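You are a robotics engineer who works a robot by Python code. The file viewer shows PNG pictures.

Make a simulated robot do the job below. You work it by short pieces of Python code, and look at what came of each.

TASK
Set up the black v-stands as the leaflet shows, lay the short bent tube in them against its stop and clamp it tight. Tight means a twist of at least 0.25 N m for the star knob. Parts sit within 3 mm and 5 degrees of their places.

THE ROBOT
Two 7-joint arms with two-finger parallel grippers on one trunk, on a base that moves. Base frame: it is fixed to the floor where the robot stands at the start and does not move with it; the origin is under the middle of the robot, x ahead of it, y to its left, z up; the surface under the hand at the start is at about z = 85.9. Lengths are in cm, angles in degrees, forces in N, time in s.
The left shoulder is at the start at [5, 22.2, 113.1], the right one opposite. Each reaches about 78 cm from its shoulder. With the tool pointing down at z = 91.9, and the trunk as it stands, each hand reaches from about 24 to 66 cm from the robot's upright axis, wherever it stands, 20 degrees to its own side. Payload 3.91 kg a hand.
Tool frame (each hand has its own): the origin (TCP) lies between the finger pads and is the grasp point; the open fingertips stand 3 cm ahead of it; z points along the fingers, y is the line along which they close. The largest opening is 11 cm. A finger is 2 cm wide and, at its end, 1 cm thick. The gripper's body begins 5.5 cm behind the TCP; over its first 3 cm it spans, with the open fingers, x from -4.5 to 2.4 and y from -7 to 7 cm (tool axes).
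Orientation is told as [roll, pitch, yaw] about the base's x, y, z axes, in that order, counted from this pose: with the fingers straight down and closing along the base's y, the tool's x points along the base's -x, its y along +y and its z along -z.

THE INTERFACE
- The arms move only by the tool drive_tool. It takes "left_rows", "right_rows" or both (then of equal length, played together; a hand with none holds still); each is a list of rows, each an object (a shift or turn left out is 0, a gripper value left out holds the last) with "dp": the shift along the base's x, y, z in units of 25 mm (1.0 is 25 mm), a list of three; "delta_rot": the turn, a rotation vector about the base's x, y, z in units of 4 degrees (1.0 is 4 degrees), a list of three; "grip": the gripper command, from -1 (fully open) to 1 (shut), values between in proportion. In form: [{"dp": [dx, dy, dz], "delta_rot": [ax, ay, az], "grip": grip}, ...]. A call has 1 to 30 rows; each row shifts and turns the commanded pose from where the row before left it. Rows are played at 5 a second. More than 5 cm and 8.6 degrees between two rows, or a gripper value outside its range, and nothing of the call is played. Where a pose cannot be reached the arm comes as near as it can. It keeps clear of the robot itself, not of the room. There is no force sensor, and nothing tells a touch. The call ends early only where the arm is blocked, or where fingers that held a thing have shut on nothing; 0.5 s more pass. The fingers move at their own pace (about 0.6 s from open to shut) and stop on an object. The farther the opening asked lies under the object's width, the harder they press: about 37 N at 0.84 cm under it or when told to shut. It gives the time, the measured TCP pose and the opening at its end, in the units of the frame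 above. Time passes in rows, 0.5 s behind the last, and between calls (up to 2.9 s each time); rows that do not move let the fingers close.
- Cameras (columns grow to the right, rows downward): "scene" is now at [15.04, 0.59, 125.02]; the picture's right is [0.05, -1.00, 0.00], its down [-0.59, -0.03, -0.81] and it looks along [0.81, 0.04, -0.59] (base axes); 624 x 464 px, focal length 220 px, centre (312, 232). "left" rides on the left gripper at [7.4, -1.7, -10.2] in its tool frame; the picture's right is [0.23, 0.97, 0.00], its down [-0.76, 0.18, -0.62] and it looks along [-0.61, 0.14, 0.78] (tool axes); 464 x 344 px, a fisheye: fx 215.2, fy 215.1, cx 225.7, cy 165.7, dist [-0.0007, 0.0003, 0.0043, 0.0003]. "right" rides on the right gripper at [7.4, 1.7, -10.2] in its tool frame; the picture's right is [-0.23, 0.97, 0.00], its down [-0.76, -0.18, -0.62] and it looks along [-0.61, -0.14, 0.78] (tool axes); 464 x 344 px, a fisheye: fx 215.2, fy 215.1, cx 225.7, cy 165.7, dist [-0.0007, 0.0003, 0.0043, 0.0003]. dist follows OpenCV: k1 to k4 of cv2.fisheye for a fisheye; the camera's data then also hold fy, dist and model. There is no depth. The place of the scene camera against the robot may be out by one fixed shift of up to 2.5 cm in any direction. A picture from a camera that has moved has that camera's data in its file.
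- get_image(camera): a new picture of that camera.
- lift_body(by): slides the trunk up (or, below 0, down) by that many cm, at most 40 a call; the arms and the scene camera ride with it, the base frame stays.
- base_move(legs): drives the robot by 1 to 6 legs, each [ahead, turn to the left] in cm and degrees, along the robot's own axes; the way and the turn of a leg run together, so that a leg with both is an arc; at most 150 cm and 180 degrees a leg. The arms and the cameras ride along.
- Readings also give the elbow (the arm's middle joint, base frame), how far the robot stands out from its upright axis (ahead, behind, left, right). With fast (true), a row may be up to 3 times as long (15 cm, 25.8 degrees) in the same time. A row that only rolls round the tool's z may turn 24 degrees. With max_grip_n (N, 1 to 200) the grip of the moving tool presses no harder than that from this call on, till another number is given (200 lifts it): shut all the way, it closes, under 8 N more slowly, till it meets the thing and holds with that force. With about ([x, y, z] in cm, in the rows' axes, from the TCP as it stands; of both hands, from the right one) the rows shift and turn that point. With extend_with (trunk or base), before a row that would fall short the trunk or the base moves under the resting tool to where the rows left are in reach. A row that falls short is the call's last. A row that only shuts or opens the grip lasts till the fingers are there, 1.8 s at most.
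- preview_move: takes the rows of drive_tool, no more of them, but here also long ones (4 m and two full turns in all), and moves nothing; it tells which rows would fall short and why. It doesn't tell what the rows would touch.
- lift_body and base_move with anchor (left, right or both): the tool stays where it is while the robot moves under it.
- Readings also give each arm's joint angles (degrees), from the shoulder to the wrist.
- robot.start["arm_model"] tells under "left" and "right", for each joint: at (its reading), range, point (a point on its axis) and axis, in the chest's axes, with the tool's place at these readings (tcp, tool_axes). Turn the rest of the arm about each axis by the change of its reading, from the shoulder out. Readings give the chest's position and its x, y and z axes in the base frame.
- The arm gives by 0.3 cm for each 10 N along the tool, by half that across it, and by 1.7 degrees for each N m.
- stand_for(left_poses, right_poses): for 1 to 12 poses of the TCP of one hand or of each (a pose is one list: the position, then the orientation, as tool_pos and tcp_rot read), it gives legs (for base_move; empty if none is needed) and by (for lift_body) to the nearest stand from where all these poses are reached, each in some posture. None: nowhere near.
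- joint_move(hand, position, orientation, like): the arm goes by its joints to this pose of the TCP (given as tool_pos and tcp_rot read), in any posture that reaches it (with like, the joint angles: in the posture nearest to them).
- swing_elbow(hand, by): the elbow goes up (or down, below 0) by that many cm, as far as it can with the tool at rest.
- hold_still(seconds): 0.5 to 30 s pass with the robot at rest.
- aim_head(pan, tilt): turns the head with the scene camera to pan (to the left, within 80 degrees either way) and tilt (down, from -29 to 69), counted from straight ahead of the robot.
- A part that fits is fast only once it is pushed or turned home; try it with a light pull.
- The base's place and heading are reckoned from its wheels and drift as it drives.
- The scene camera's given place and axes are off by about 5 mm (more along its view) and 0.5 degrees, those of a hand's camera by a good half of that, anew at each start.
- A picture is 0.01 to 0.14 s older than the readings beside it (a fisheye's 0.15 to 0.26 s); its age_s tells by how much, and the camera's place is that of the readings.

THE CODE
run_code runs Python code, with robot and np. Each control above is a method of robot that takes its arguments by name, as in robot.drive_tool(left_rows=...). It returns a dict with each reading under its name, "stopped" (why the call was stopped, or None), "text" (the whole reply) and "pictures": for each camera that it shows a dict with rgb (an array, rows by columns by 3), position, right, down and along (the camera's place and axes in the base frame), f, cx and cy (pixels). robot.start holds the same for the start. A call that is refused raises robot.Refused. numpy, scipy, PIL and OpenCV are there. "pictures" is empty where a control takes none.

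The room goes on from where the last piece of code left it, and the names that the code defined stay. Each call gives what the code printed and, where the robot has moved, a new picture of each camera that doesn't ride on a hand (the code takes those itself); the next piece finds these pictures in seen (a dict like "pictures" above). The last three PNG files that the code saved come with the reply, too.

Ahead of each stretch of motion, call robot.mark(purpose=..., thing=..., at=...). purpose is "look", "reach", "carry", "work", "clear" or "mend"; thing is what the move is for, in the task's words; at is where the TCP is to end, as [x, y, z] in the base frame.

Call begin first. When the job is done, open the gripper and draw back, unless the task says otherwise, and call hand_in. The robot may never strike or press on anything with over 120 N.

Request:
begin()

```text
The code runs in /workdir/runs/start0.
time: 0.0
left_tool_pos: [24.92, 23.37, 122.72]
left_tcp_rot: [0.0, 0.0, 0.1]
left_opening: 11.0
left_joint angles: [4.1, 133.1, 40.9, 115.2, -30.9, 100.9, -133.2]
left_elbow: [5.03, 42.75, 134.24]
right_tool_pos: [34.06, -2.5, 118.2]
right_tcp_rot: [0.0, 0.0, 0.0]
right_opening: 10.99
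right_joint angles: [110.7, 15.1, -66.6, 94.8, -65.3, 115.2, -90.4]
right_elbow: [32.24, -28.29, 124.18]
trunk travel left (down, up): [-37.3, 10.9]
robot x, y, heading: [-0.08, 0.03, 0.1]
stands out: [39.5, 29.3, 50.4, 34.6]
chest position: [-0.06, -0.0, 112.98]
chest axes: [[1.0, 0.0, 0.0], [0.0, 1.0, 0.0], [0.0, 0.0, 1.0]]
head pan, tilt: [3.1, 36.0]
at 0 s; pictures: scene
```

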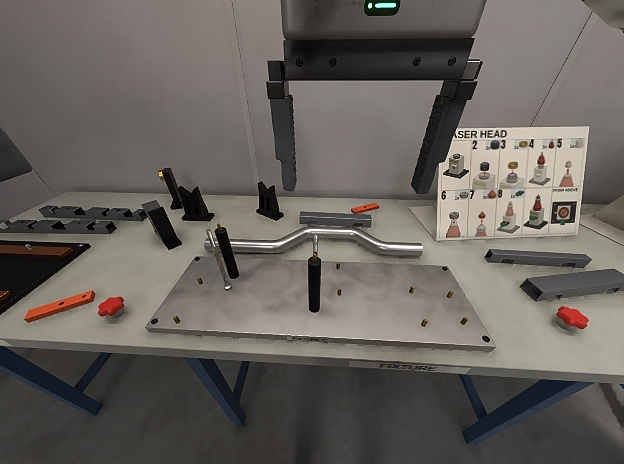

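```python
from PIL import Image
import cv2, json
def save(p,name,s=2,crop=None):
    im=Image.fromarray(p['rgb'])
    if crop: im=im.crop(crop)
    im=im.resize((int(im.width*s),int(im.height*s)),Image.LANCZOS); im.save(name)
print(robot.start.keys())
print(robot.start['arm_model'])
P={}
for c in ['scene','left','right']:
    r=robot.get_image(camera=c)
    p=r['pictures'][c]; P[c]=p
    print({k:v for k,v in p.items() if k!='rgb'})
    save(p,c+'0.png',2.5)
print(r['text'])
```

```text
dict_keys(['stopped', 'text', 'time', 'left_tool_pos', 'left_tcp_rot', 'left_opening', 'left_joint angles', 'left_elbow', 'right_tool_pos', 'right_tcp_rot', 'right_opening', 'right_joint angles', 'right_elbow', 'trunk travel left (down, up)', 'robot x, y, heading', 'stands out', 'chest position', 'chest axes', 'head pan, tilt', 'pictures', 'arm_model'])
{'left': {'at': [4.05, 133.13, 40.9, 115.18, -30.88, 100.9, -133.17], 'range': [[-66.0, 170.0], [-23.0, 147.0], [-147.0, 147.0], [2.0, 144.0], [-164.0, 164.0], [-115.0, 115.0], [-172.0, 172.0]], 'point': [[5.0, 15.78, 0.0], [5.0, 22.22, 0.0], [4.57, 28.74, 6.09], [5.0, 43.05, 21.36], [11.72, 37.39, 24.79], [24.89, 23.38, 28.5], [24.89, 23.38, 23.0]], 'axis': [[0.0, -1.0, 0.0], [0.9975, 0.0, 0.0707], [0.0483, -0.7298, -0.682], [0.6921, 0.5167, -0.5039], [-0.6723, 0.7156, -0.1896], [0.7288, 0.6847, 0.0], [-0.0004, 0.0004, 1.0]], 'slides': [False, False, False, False, False, False, False], 'tcp': [24.9, 23.37, 9.5], 'tool_axes': [[-1.0, -0.0008, -0.0004], [-0.0008, 1.0, -0.0004], [0.0004, -0.0004, -1.0]]}, 'right': {'at': [110.71, 15.09, -66.63, 94.84, -65.25, 115.16, -90.42], 'range': [[-66.0, 170.0], [-23.0, 147.0], [-147.0, 147.0], [2.0, 144.0], [-164.0, 164.0], [-115.0, 115.0], [-172.0, 172.0]], 'point': [[5.0, -15.78, 0.0], [5.0, -22.22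, 0.0], [13.06, -24.55, 3.05], [32.04, -28.2, 11.07], [33.92, -20.22, 15.75], [34.05, -2.5, 24.07], [34.05, -2.5, 18.57]], 'axis': [[0.0, -1.0, 0.0], [0.3536, 0.0, -0.9354], [0.9032, -0.2603, 0.3414], [-0.4212, -0.3829, 0.8222], [0.0067, 0.9052, 0.425], [-1.0, 0.0073, 0.0003], [-0.0003, -0.0002, -1.0]], 'slides': [False, False, False, False, False, False, False], 'tcp': [34.05, -2.5, 5.07], 'tool_axes': [[-1.0, 0.0, 0.0003], [0.0, 1.0, -0.0002], [-0.0003, -0.0002, -1.0]]}}
{'position': array([ 15.04,   0.59, 125.02]), 'right': array([ 0.0534, -0.9986,  0.    ]), 'down': array([-0.5876, -0.0314, -0.8086]), 'along': array([ 0.8074,  0.0432, -0.5884]), 'f': 219.8, 'cx': 312.0, 'cy': 232.0, 'age_s': 0.103}
{'position': array([ 17.57,  21.68, 132.79]), 'right': array([-2.275e-01,  9.738e-01, -4.000e-04]), 'down': array([0.7622, 0.1784, 0.6223]), 'along': array([ 0.6061,  0.1413, -0.7828]), 'f': 215.2, 'cx': 225.7, 'cy': 165.7, 'fy': 215.1, 'dist': array([-0.0007,  0.0003,  0.0043,  0.0003]), 'model': 'fisheye', 'age_s': 0.216}
{'position': array([ 26.83,  -0.7 , 128.45]), 'right': array([ 2.270e-01,  9.738e-01, -2.000e-04]), 'down': array([ 0.762 , -0.1776,  0.6228]), 'along': array([ 0.6064, -0.1415, -0.7824]), 'f': 215.2, 'cx': 225.7, 'cy': 165.7, 'fy': 215.1, 'dist': array([-0.0007,  0.0003,  0.0043,  0.0003]), 'model': 'fisheye', 'age_s': 0.202}
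taken
at 0 s; pictures: scene0.png, left0.png, right0.png
```

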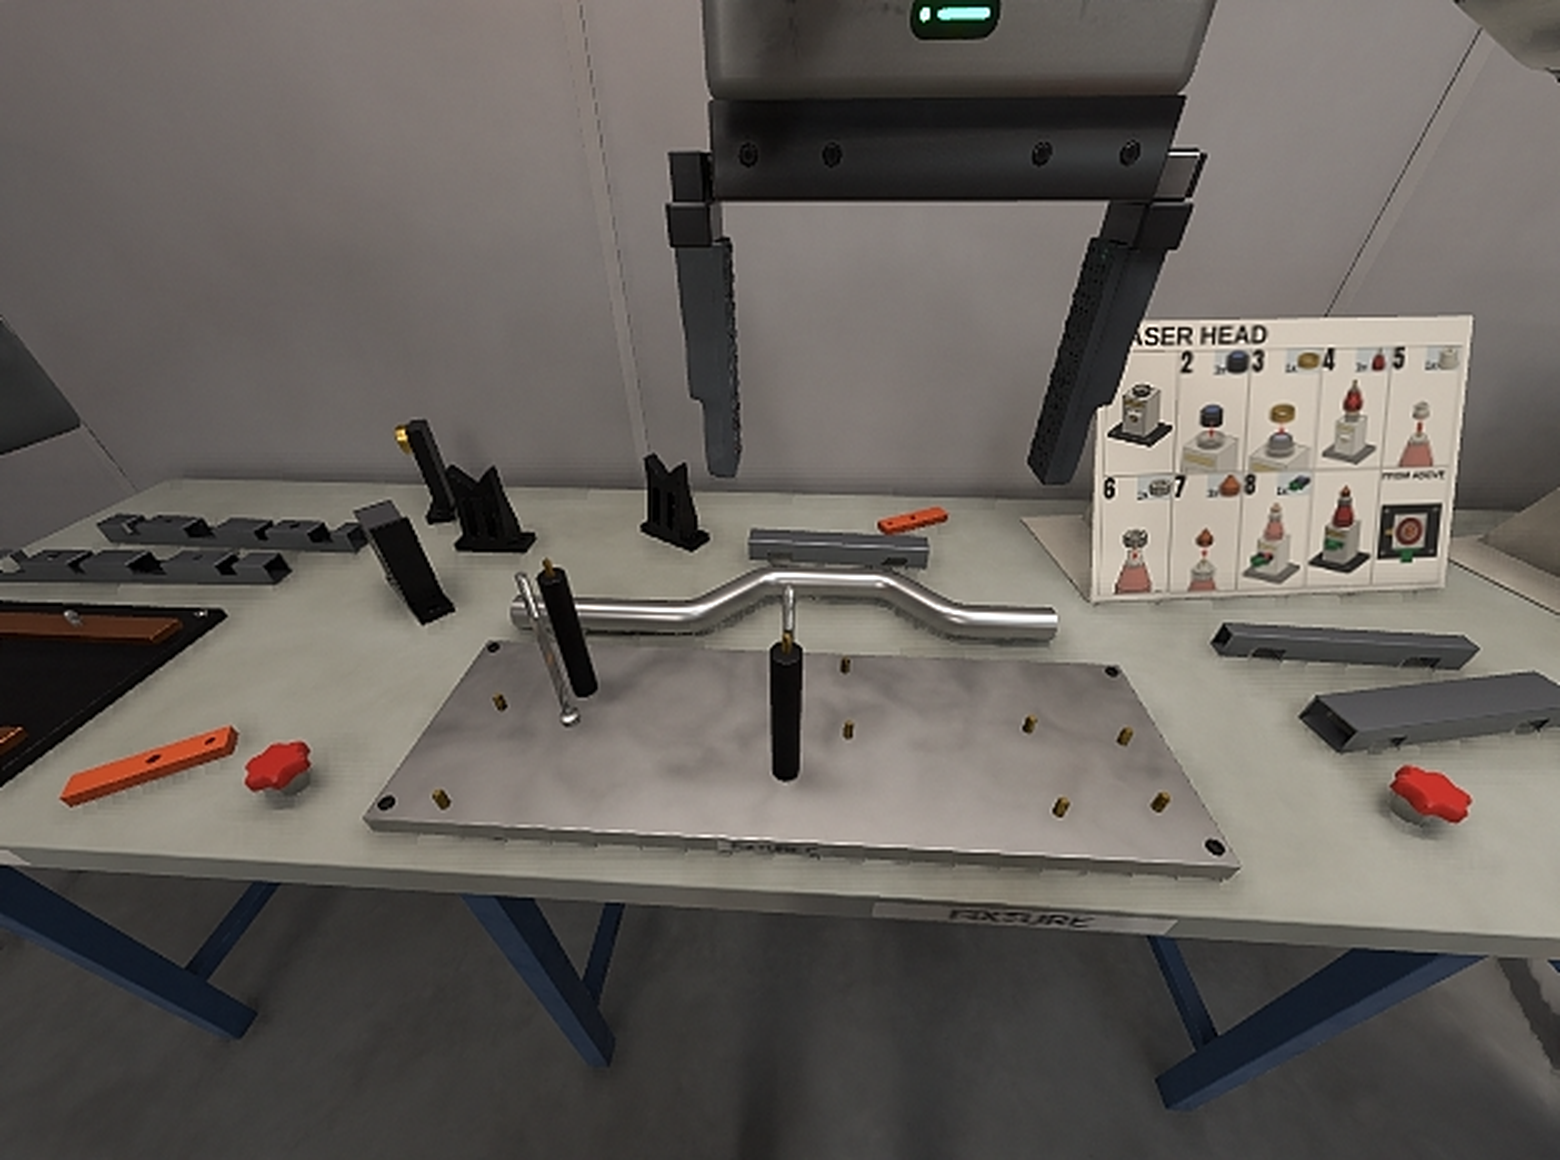

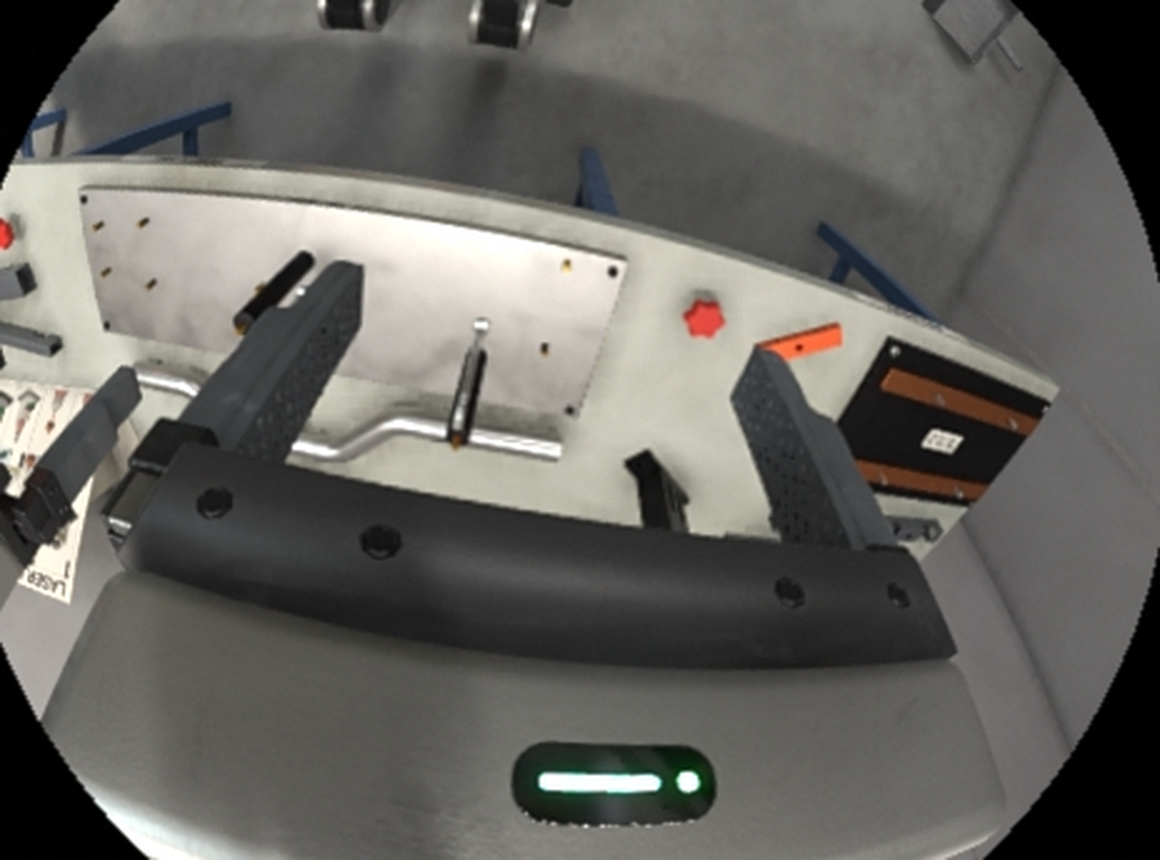

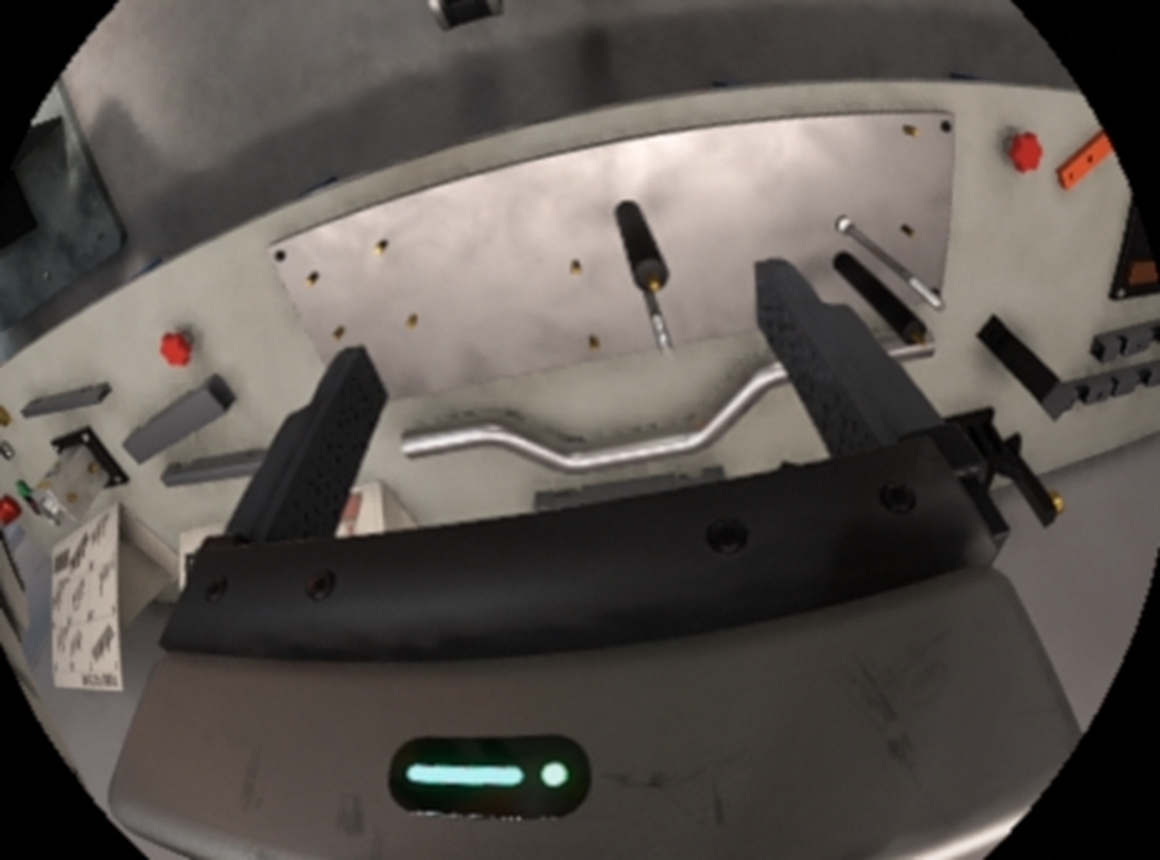

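```python
robot.mark(purpose="look",thing="leaflet",at=[34.06,-2.5,118.2])
r=robot.aim_head(pan=-50,tilt=25)
print(r['text'])
p=robot.get_image(camera='scene')['pictures']['scene']; P['s_r']=p
print({k:v for k,v in p.items() if k!='rgb'})
save(p,'a.png',2.5)
```

```text
time: 1.6
left_tool_pos: [24.92, 23.37, 122.72]
left_tcp_rot: [0.0, 0.0, 0.1]
left_opening: 11.0
left_joint angles: [4.1, 133.1, 40.9, 115.2, -30.9, 100.9, -133.2]
left_elbow: [5.03, 42.75, 134.24]
right_tool_pos: [34.06, -2.5, 118.2]
right_tcp_rot: [0.0, 0.0, 0.0]
right_opening: 10.99
right_joint angles: [110.7, 15.1, -66.6, 94.8, -65.3, 115.2, -90.4]
right_elbow: [32.24, -28.29, 124.18]
trunk travel left (down, up): [-37.3, 10.9]
robot x, y, heading: [-0.08, 0.03, 0.1]
stands out: [39.5, 29.3, 50.4, 34.6]
chest position: [-0.06, -0.0, 112.98]
chest axes: [[1.0, 0.0, 0.0], [0.0, 1.0, 0.0], [0.0, 0.0, 1.0]]
head pan, tilt: [-49.9, 25.1]
{'position': array([ 11.59,  -9.03, 127.21]), 'right': array([-0.7654, -0.6436,  0.    ]), 'down': array([-0.2729,  0.3246, -0.9056]), 'along': array([ 0.5828, -0.6932, -0.4241]), 'f': 219.8, 'cx': 312.0, 'cy': 232.0, 'age_s': 0.088}
at 2 s; pictures: scene, a.png
```

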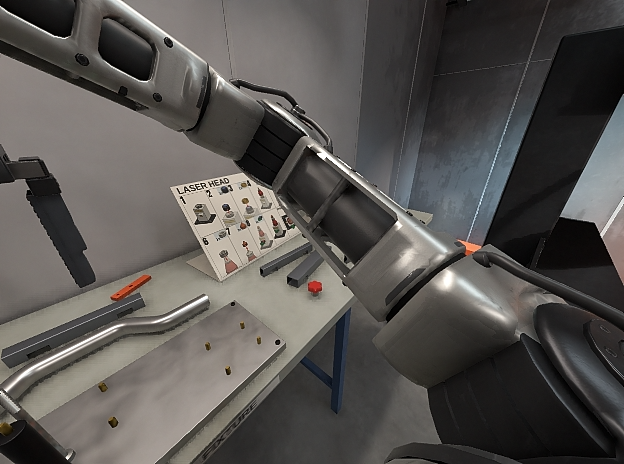

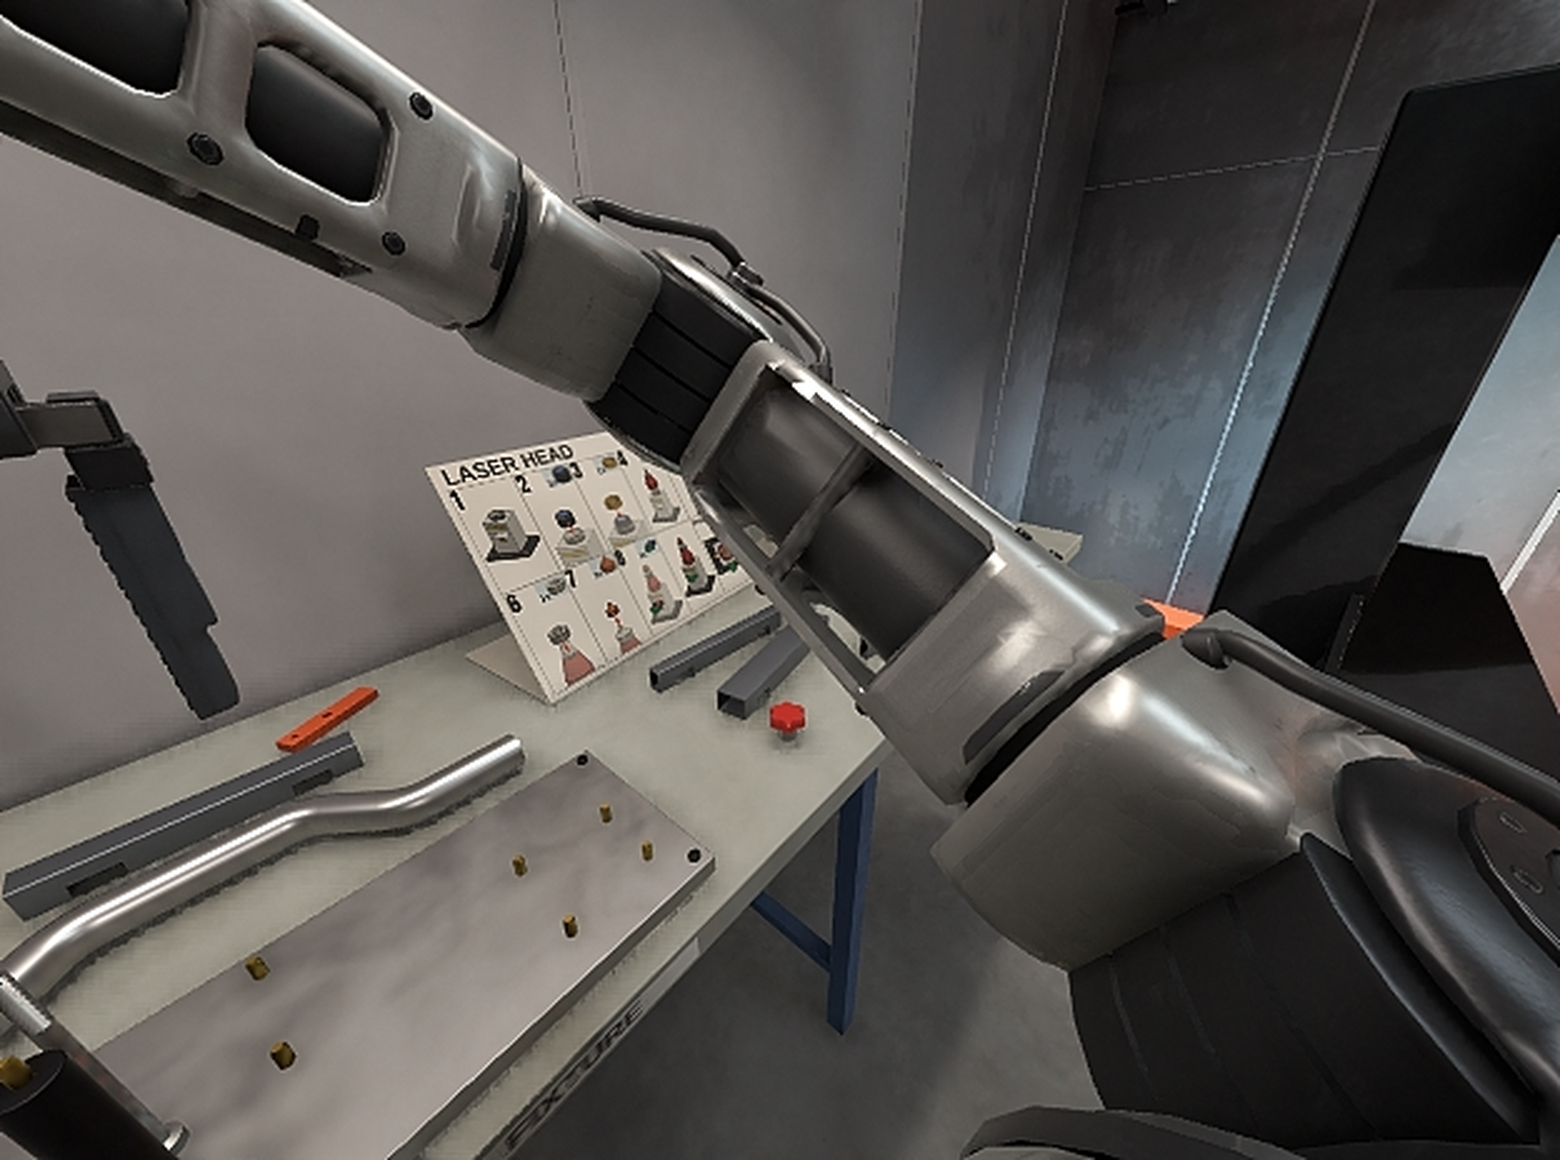

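```python
def ray(p,uv):
    uv=np.atleast_2d(np.array(uv,float))
    x=(uv[:,0]-p['cx'])/p['f']; y=(uv[:,1]-p['cy'])/p.get('fy',p['f'])
    if p.get('model')=='fisheye':
        rd=np.hypot(x,y); th=rd.copy(); k=p['dist']
        for _ in range(20):
            th=rd/(1+k[0]*th**2+k[1]*th**4+k[2]*th**6+k[3]*th**8)
        s=np.sin(th)/np.maximum(rd,1e-9); d=np.stack([x*s,y*s,np.cos(th)],1)
    else:
        d=np.stack([x,y,np.ones_like(x)],1); d/=np.linalg.norm(d,axis=1)[:,None]
    R=np.stack([p['right'],p['down'],p['along']],0)
    return d@R
def proj(p,X):
    X=np.atleast_2d(np.array(X,float)); R=np.stack([p['right'],p['down'],p['along']],0)
    c=(X-p['position'])@R.T
    if p.get('model')=='fisheye':
        r=np.hypot(c[:,0],c[:,1]); th=np.arctan2(r,c[:,2]); k=p['dist']
        rd=th*(1+k[0]*th**2+k[1]*th**4+k[2]*th**6+k[3]*th**8)
        s=rd/np.maximum(r,1e-9); x=c[:,0]*s; y=c[:,1]*s
    else:
        z=np.where(c[:,2]>1e-3,c[:,2],1e-3); x=c[:,0]/z; y=c[:,1]/z
    return np.stack([x*p['f']+p['cx'],y*p.get('fy',p['f'])+p['cy']],1)
def onz(p,uv,z):
    d=ray(p,uv); t=(z-p['position'][2])/d[:,2]; return p['position']+d*t[:,None]
def tri(obs):
    A=np.zeros((3,3)); b=np.zeros(3)
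    for p,uv in obs:
        d=ray(p,uv)[0]; M=np.eye(3)-np.outer(d,d); A+=M; b+=M@p['position']
    X=np.linalg.solve(A,b)
    return X,[np.round(proj(p,X)[0]-np.array(uv),1) for p,uv in obs]
def virt(p,target,f=600,W=900,H=700,up=(0,0,1)):
    a=np.array(target,float)-p['position']; a/=np.linalg.norm(a)
    r=np.cross(a,up); r/=np.linalg.norm(r); d=np.cross(a,r)
    q=dict(position=p['position'],right=r,down=d,along=a,f=f,cx=W/2,cy=H/2)
    u,v=np.meshgrid(np.arange(W),np.arange(H))
    D=ray(q,np.stack([u.ravel(),v.ravel()],1))
    m=proj(p,p['position']+D*100).astype(np.float32).reshape(H,W,2)
    q['rgb']=cv2.remap(p['rgb'],m[...,0],m[...,1],cv2.INTER_CUBIC)
    return q
np.set_printoptions(precision=2,suppress=True,linewidth=160)
print(onz(P['right'],[[117/2.5,505/2.5],[55/2.5,545/2.5],[20/2.5,590/2.5],[5/2.5,535/2.5]],84.4))
q=virt(P['right'],[60,-85,92],f=900,W=1200,H=800); save(q,'a.png',1)
print(onz(P['scene'],np.array([[365,820],[1240,868],[1118,665],[487,640]])/2.5,85.9))
print(onz(P['scene'],np.array([[1090,600],[1445,590],[165,480],[0,850],[1560,942]])/2.5,84.4))
```

```text
[[  62.94  -87.27   84.4 ]
 [  71.49 -127.44   84.4 ]
 [  90.34 -187.53   84.4 ]
 [  66.81 -152.73   84.4 ]]
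[[ 36.25  33.15  85.9 ]
 [ 36.07 -30.68  85.9 ]
 [ 56.13 -30.99  85.9 ]
 [ 56.36  33.67  85.9 ]]
[[ 68.7  -33.68  84.4 ]
 [ 73.05 -77.93  84.4 ]
 [ 93.71 107.98  84.4 ]
 [ 33.29  60.15  84.4 ]
 [ 33.01 -49.95  84.4 ]]
at 2 s; pictures: a.png
```

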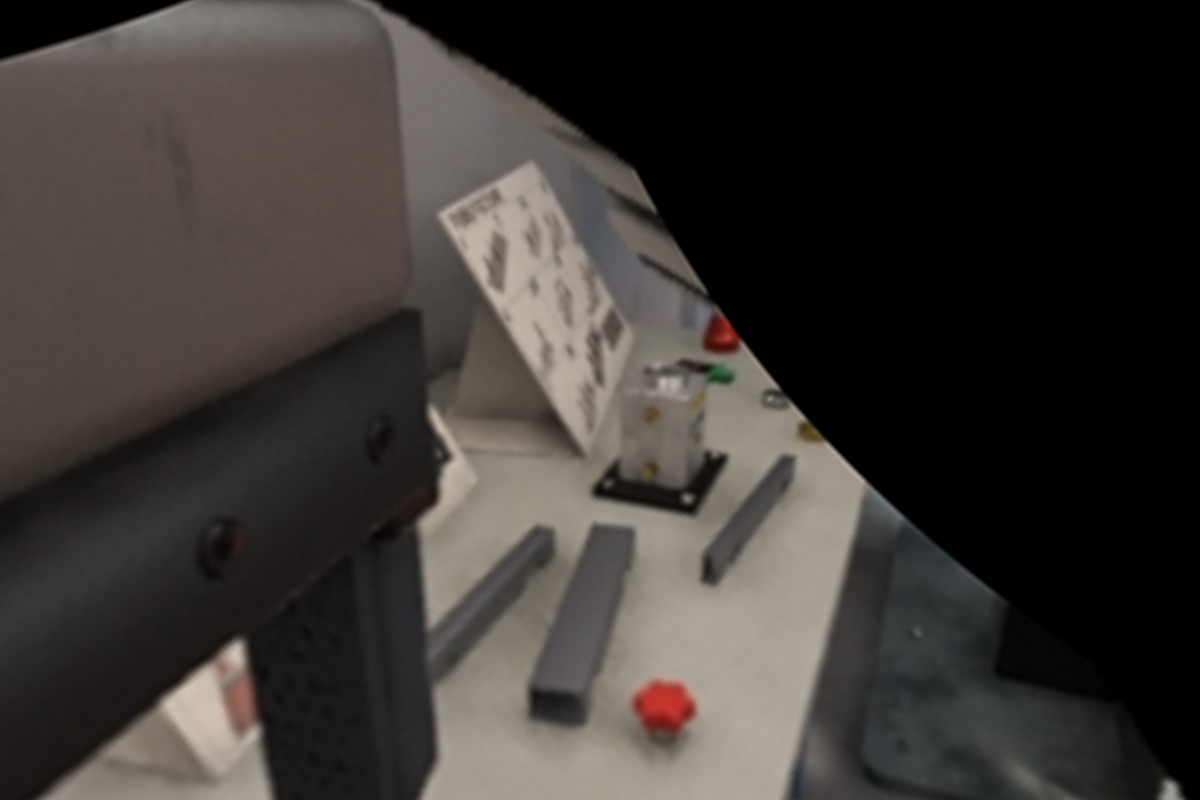

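```python
def ortho(p,z,xr,yr,s=10,grid=10):
    # top view: up = +x, right = -y
    H=int((xr[1]-xr[0])*s); W=int((yr[1]-yr[0])*s)
    u,v=np.meshgrid(np.arange(W),np.arange(H))
    X=np.stack([xr[1]-v.ravel()/s,yr[1]-u.ravel()/s,np.full(u.size,z)],1)
    m=proj(p,X).astype(np.float32).reshape(H,W,2)
    im=cv2.remap(p['rgb'],m[...,0],m[...,1],cv2.INTER_CUBIC).copy()
    if grid:
        for x in np.arange(np.ceil(xr[0]/grid)*grid,xr[1],grid):
            vv=int((xr[1]-x)*s); cv2.line(im,(0,vv),(12,vv),(0,255,255),1); cv2.putText(im,'%g'%x,(14,vv+4),0,0.4,(0,255,255),1)
            for y in np.arange(np.ceil(yr[0]/grid)*grid,yr[1],grid):
                cv2.circle(im,(int((yr[1]-y)*s),vv),1,(0,255,255),-1)
        for y in np.arange(np.ceil(yr[0]/grid)*grid,yr[1],grid):
            uu=int((yr[1]-y)*s); cv2.line(im,(uu,0),(uu,12),(0,255,255),1); cv2.putText(im,'%g'%y,(uu-8,24),0,0.4,(0,255,255),1)
    return im
Image.fromarray(ortho(P['right'],0,(-60,100),(-260,60),s=4,grid=20)).save('a.png')
Image.fromarray(ortho(P['s_r'],0,(-100,100),(-300,20),s=4,grid=20)).save('b.png')
save(P['scene'],'c.png',6,(130,150,390,330))
```

```text
at 2 s; pictures: a.png, b.png, c.png
```

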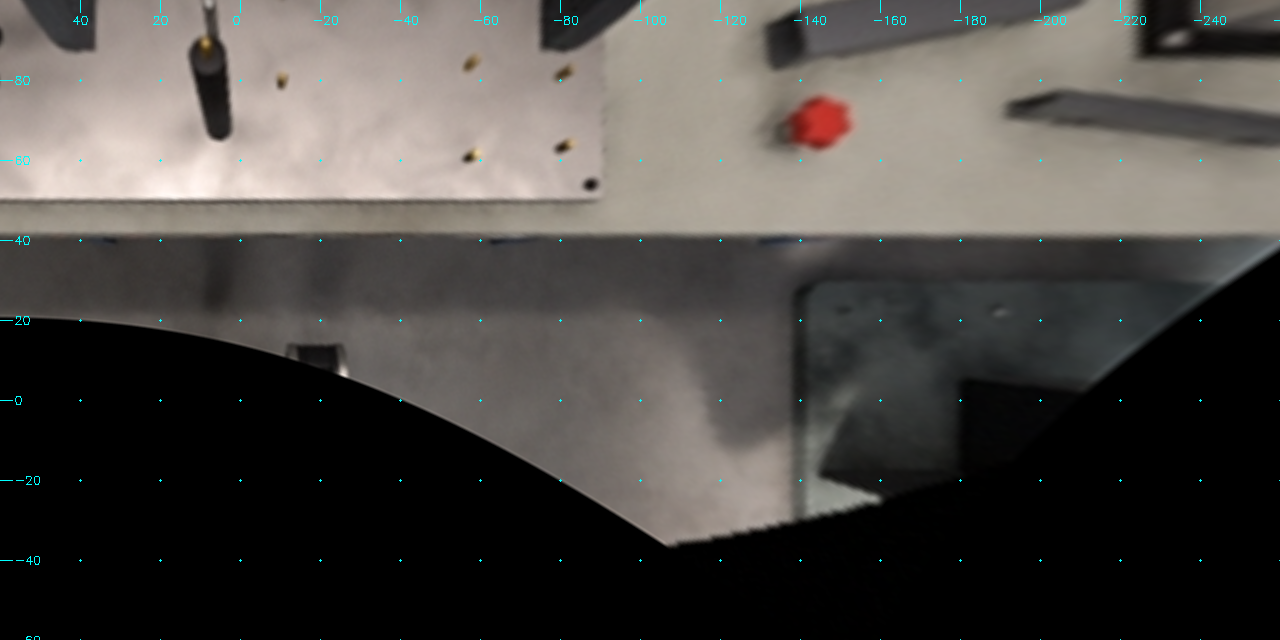

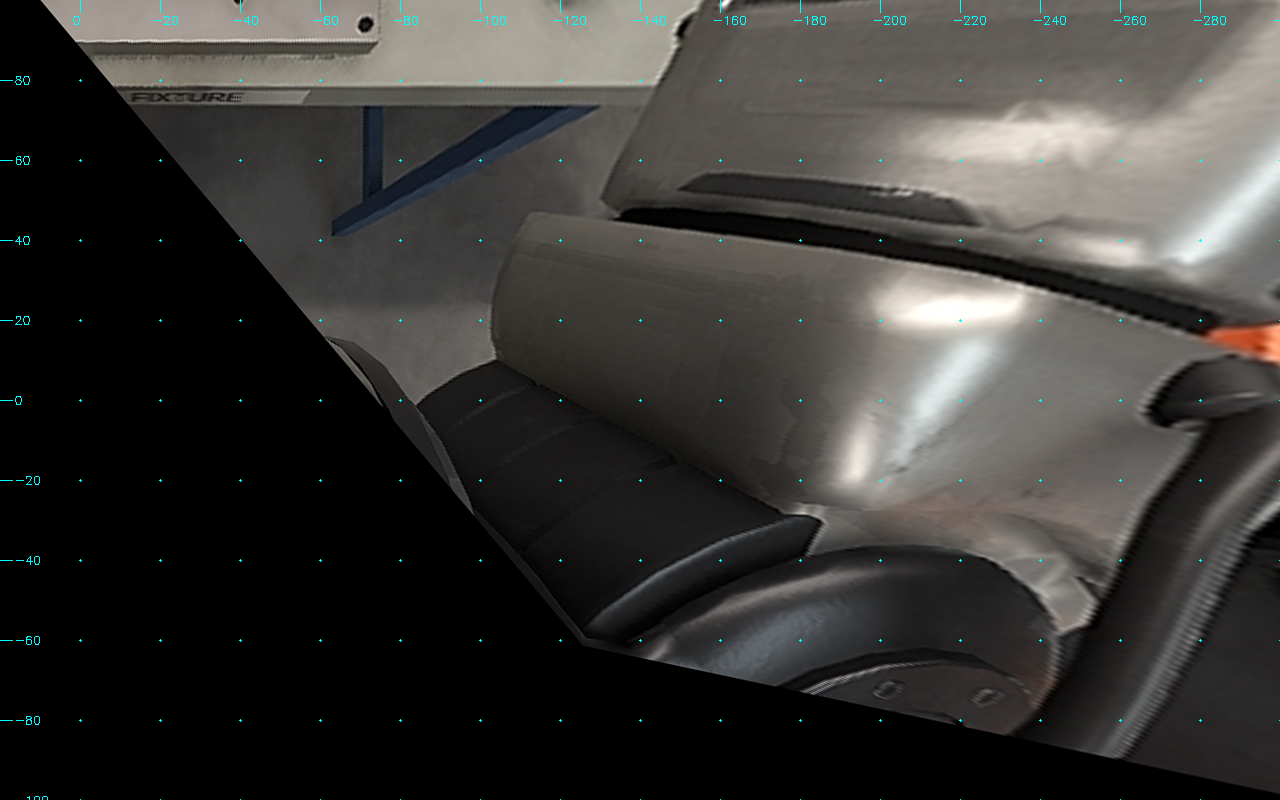

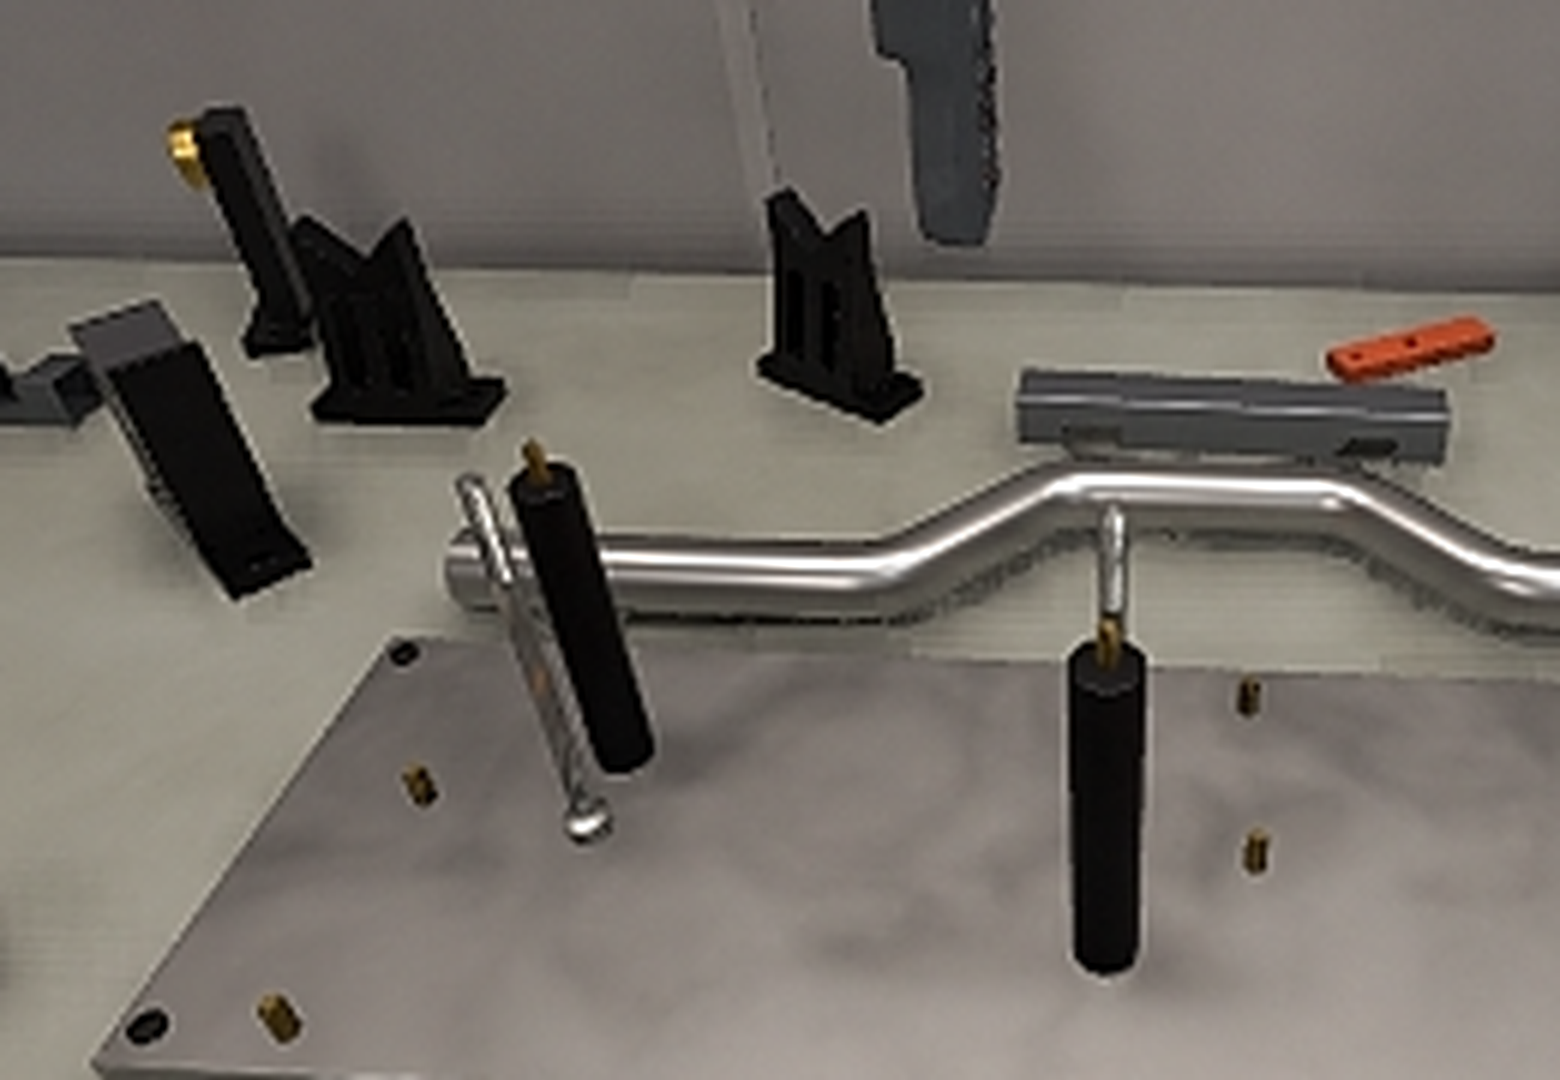

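```python
def st(r):
    print('t',r['time'],'stopped',r['stopped'])
    for h in ['left','right']:
        print(h,r[h+'_tool_pos'],r[h+'_tcp_rot'],'open',r[h+'_opening'],'q',r[h+'_joint angles'],'elb',r[h+'_elbow'])
    print('base',r['robot x, y, heading'],'trunk',r['trunk travel left (down, up)'],'out',r['stands out'],'head',r['head pan, tilt'])
def pic(c,key=None):
    p=robot.get_image(camera=c)['pictures'][c]
    if key: P[key]=p
    return p
robot.mark(purpose="look",thing="leaflet",at=[23.4,-101,122.7])
r=robot.base_move(legs=[[0,-90],[76,0]]); st(r)
r=robot.aim_head(pan=55,tilt=22); R=r
p=pic('scene','leaf1'); save(p,'a.png',2.5)
```

```text
t 9.8 stopped None
left [21.74, -99.33, 122.81] [-0.1, 0.0, -91.0] open 11.0 q [4.0, 133.2, 40.9, 115.1, -30.9, 100.8, -133.2] elb [41.87, -79.61, 134.37]
right [-4.37, -107.89, 118.2] [0.0, -0.1, -91.0] open 10.99 q [110.7, 15.1, -66.6, 94.8, -65.3, 115.2, -90.4] elb [-29.96, -105.75, 124.13]
base [-1.66, -74.01, -91.4] trunk [-37.3, 10.9] out [39.5, 29.3, 50.4, 34.6] head [-49.9, 25.1]
at 12 s; pictures: scene, a.png
```

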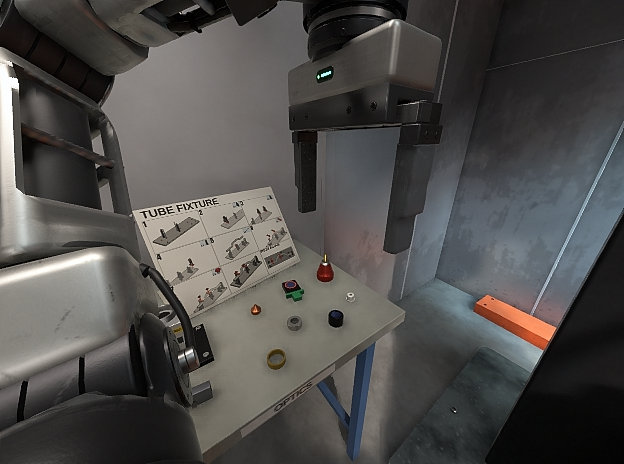

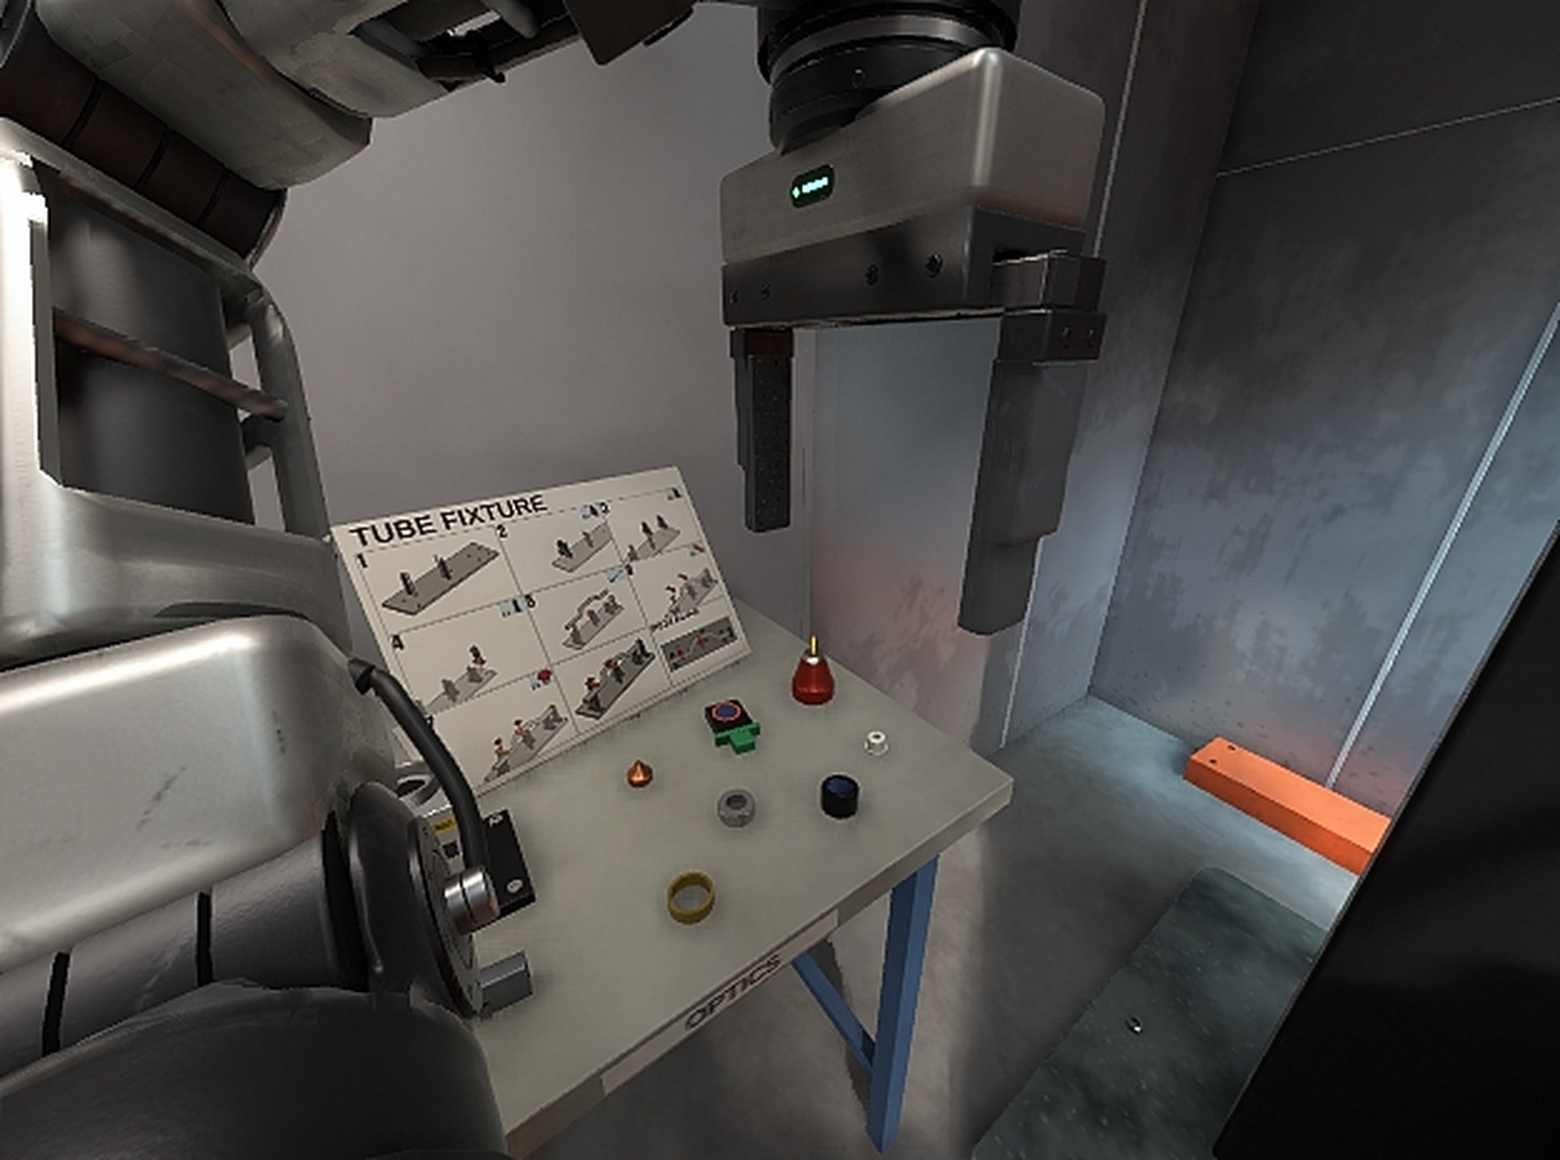

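```python
def avgpic(c,n=4,key=None):
    ps=[pic(c) for _ in range(n)]
    p=dict(ps[-1]); p['rgb']=np.clip(np.mean([q['rgb'].astype(float) for q in ps],0)+0.5,0,255).astype(np.uint8)
    if key: P[key]=p
    return p
p=avgpic('scene',4,'leaf1')
src=np.array([[329,526],[676,467],[751,652],[443,812]],np.float32)/2.5-0.5
dst=np.array([[0,0],[1500,0],[1500,950],[0,950]],np.float32)
Image.fromarray(cv2.warpPerspective(p['rgb'],cv2.getPerspectiveTransform(src,dst),(1500,950),flags=cv2.INTER_LANCZOS4)).save('a.png')
B=onz(p,np.array([[751,654],[480,795],[443,814]])/2.5,84.4); print(B)
print(onz(p,np.array([[1012,780],[510,1130]])/2.5,84.4))
pl=pic('left'); save(pl,'b.png',2)
d=ray(p,np.array([[676,467],[329,526]])/2.5)
for t in range(60,110,5): print(t,p['position']+d[0]*t,p['position']+d[1]*t)
```

```text
[[  72.6  -126.28   84.4 ]
 [  64.46  -86.2    84.4 ]
 [  63.78  -82.66   84.4 ]]
[[  32.15 -134.28   84.4 ]
 [  32.92  -82.69   84.4 ]]
60 [  61.72 -110.46  117.18] [ 66.79 -80.71 114.71]
65 [  66.16 -112.58  116.29] [ 71.65 -80.35 113.61]
70 [  70.6  -114.69  115.4 ] [ 76.52 -79.98 112.52]
75 [  75.05 -116.81  114.51] [ 81.38 -79.62 111.42]
80 [  79.49 -118.92  113.62] [ 86.25 -79.25 110.33]
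85 [  83.93 -121.04  112.73] [ 91.11 -78.89 109.23]
90 [  88.37 -123.15  111.84] [ 95.98 -78.53 108.13]
95 [  92.82 -125.27  110.95] [100.84 -78.16 107.04]
100 [  97.26 -127.38  110.06] [105.71 -77.8  105.94]
105 [ 101.7  -129.5   109.17] [110.57 -77.43 104.85]
at 12 s; pictures: a.png, b.png
```

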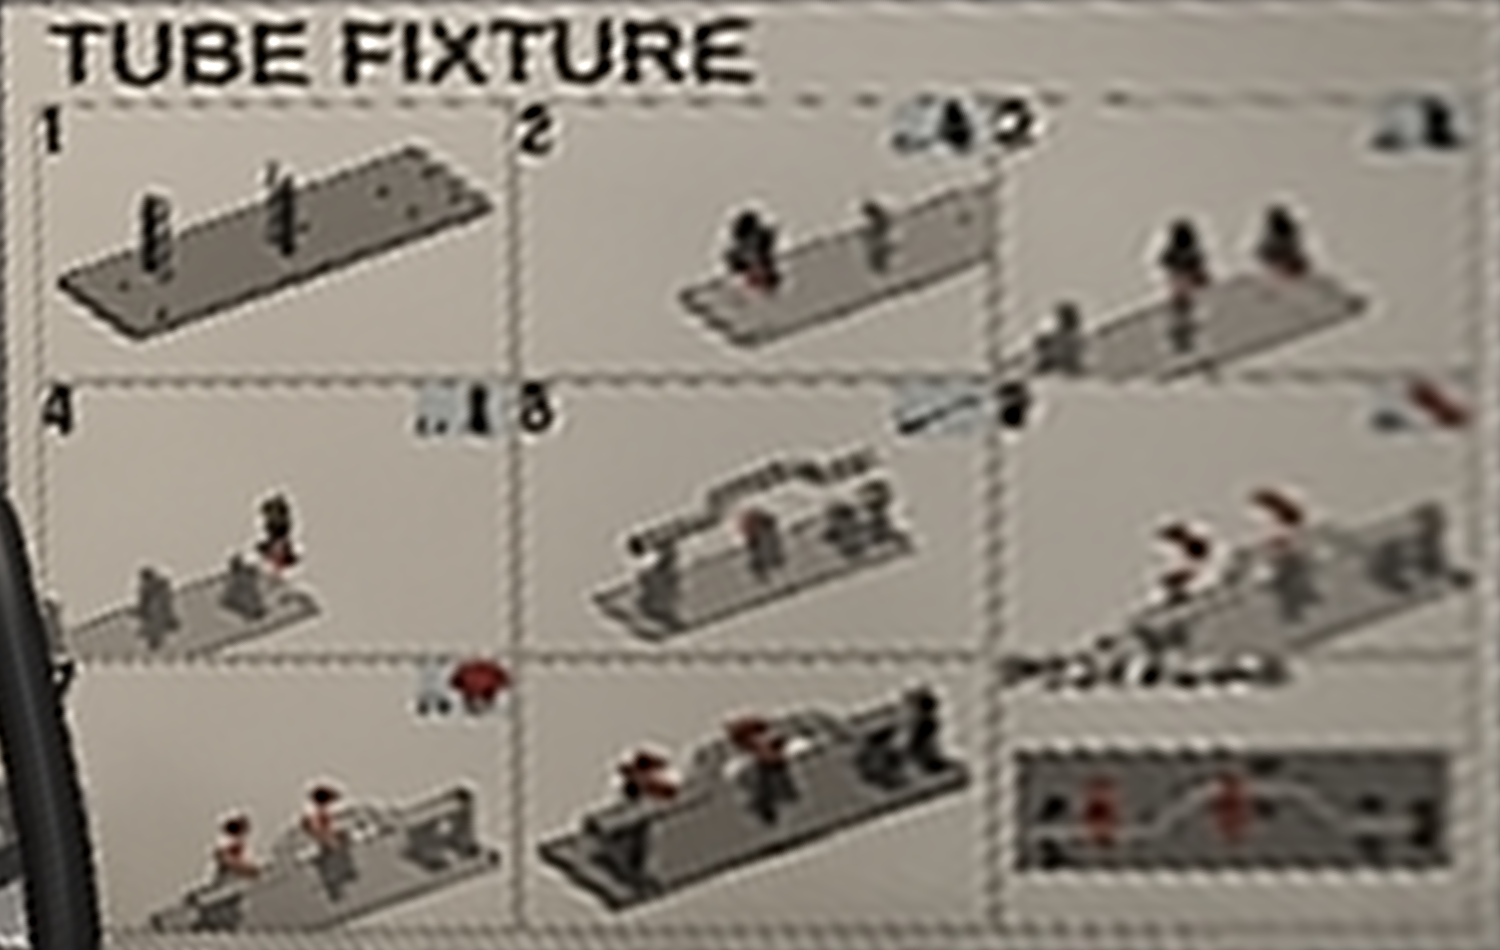

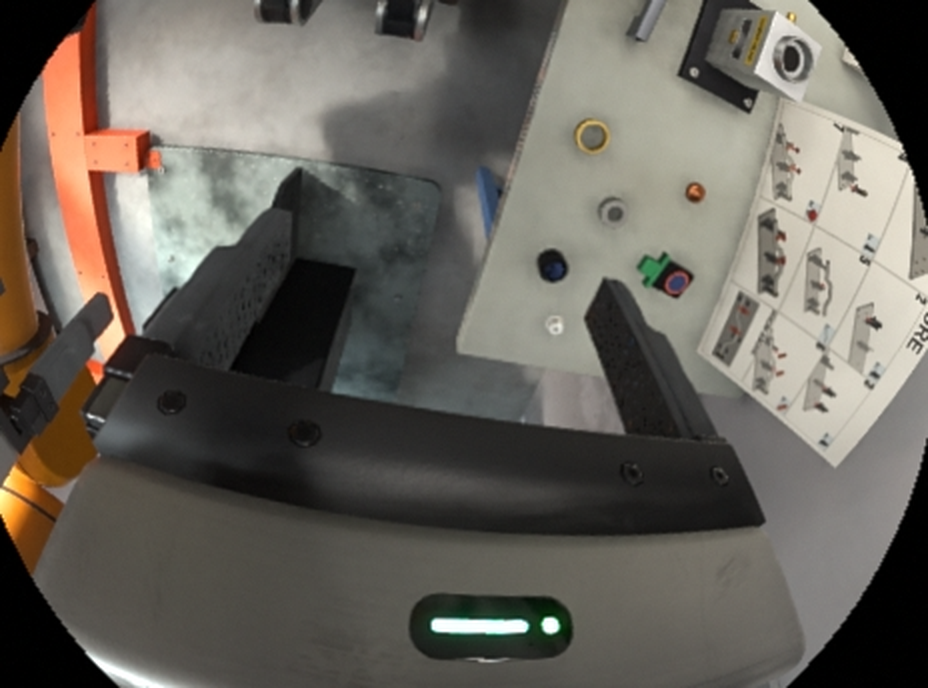

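```python
from scipy.spatial.transform import Rotation as Ro, Slerp
R0=np.diag([-1.,1,-1])
def Rm(rpy): return Ro.from_euler('xyz',rpy,degrees=True).as_matrix()@R0
def rpy_of(M): return Ro.from_matrix(M@R0).as_euler('xyz',degrees=True)
def pose(h): return np.array(R[h+'_tool_pos'],float),np.array(R[h+'_tcp_rot'],float)
def g_of(w): return float(np.clip(1-2*w/11.0,-1,1))
def mkrows(start,wps,v=4.0,w=7.5,n=None,ease=True,rnd=0.0):
    """start=(pos,rpy); wps=[(pos,rpy,opening or None)]; v cm/row, w deg/row; rnd: corner rounding in rows"""
    ps=[np.array(start[0],float)]+[np.array(a[0],float) for a in wps]
    rs=Ro.from_euler('xyz',[start[1]]+[a[1] for a in wps],degrees=True)
    L=[max(np.linalg.norm(ps[i+1]-ps[i])/v,np.degrees((rs[i+1]*rs[i].inv()).magnitude())/w,1e-3) for i in range(len(wps))]
    T=np.concatenate([[0],np.cumsum(L)])
    if n is None: n=max(1,int(np.ceil(T[-1]+(1.0 if ease and T[-1]>1.5 else 0))))
    sp=np.ones(n)
    if ease and n>=3: sp[0]=sp[-1]=0.5
    ts=np.concatenate([[0],np.cumsum(sp)])/sp.sum()*T[-1]; ts=np.clip(ts,0,T[-1])
    ps=np.array(ps)
    def at(t): return np.stack([np.interp(t,T,ps[:,k]) for k in range(3)],-1)
    Q=at(ts)
    if rnd>0:
        for i,t in enumerate(ts):
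            hw=min(rnd,t,T[-1]-t)
            if hw>0: Q[i]=at(np.linspace(t-hw,t+hw,21)).mean(0)
    Rr=Slerp(T,rs)(ts); rows=[]
    for i in range(n):
        row=dict(dp=[float(x) for x in (Q[i+1]-Q[i])/2.5],delta_rot=[float(x) for x in (Rr[i+1]*Rr[i].inv()).as_rotvec(degrees=True)/4])
        k=min(int(np.searchsorted(T,ts[i+1]-1e-9))-1,len(wps)-1); k=max(k,0)
        if len(wps[k])>2 and wps[k][2] is not None: row['grip']=g_of(wps[k][2])
        rows.append(row)
    return rows
CMD={}
def sync(h=None):
    for k in ([h] if h else ['left','right']): CMD[k]=pose(k)
def play(h,rows,**kw):
    global R
    for i in range(0,len(rows),30):
        R=robot.drive_tool(**{h+'_rows':rows[i:i+30]},**kw)
        if R['stopped']: print('STOPPED',R['stopped']); break
    return R
def rep(h):
    print('t',R['time'],h,R[h+'_tool_pos'],R[h+'_tcp_rot'],'open',R[h+'_opening'],'err',pose(h)[0]-CMD[h][0],'q',R[h+'_joint angles'],'trunk',R['trunk travel left (down, up)'])
def go(h,wps,v=4.0,w=7.5,n=None,rnd=0.0,ease=True,**kw):
    rows=mkrows(CMD[h],wps,v,w,n,ease,rnd)
    play(h,rows,**kw)
    CMD[h]=(np.array(wps[-1][0],float),np.array(wps[-1][1],float)); rep(h)
    if R['stopped']: print(R['text']); sync(h)
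    return not R['stopped']
def prev(h,wps,v=4.0,w=7.5,n=None,rnd=0.0):
    rows=mkrows(CMD[h],wps,v,w,n,True,rnd)
    if len(rows)>30: rows=mkrows(CMD[h],wps,v,w,30,True,rnd)
    t=robot.preview_move(**{h+'_rows':rows})['text']; print(len(rows),'rows:',t); return t
sync()
W=[([67,-104,108],[0,-41,7],None)]
t=prev('left',W)
```

```text
15 rows: every row is in reach
at 12 s; pictures: scene
```

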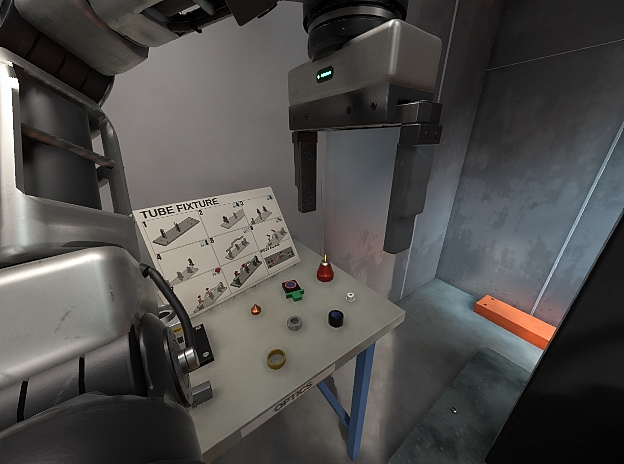

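```python
robot.mark(purpose="look",thing="leaflet",at=[67,-104,108])
go('left',W)
p=avgpic('left',6,'leaf2')
Image.fromarray(p['rgb'][::-1,::-1]).resize((464*3,344*3),Image.LANCZOS).save('a.png')
```

```text
t 15.3 left [67.25, -104.26, 107.78] [0.3, -41.0, 6.9] open 11.0 err [ 0.25 -0.26 -0.22] q [19.4, 115.0, -28.3, 91.4, -107.8, 83.4, -87.2] trunk [-37.3, 10.9]
at 15 s; pictures: scene, a.png
```

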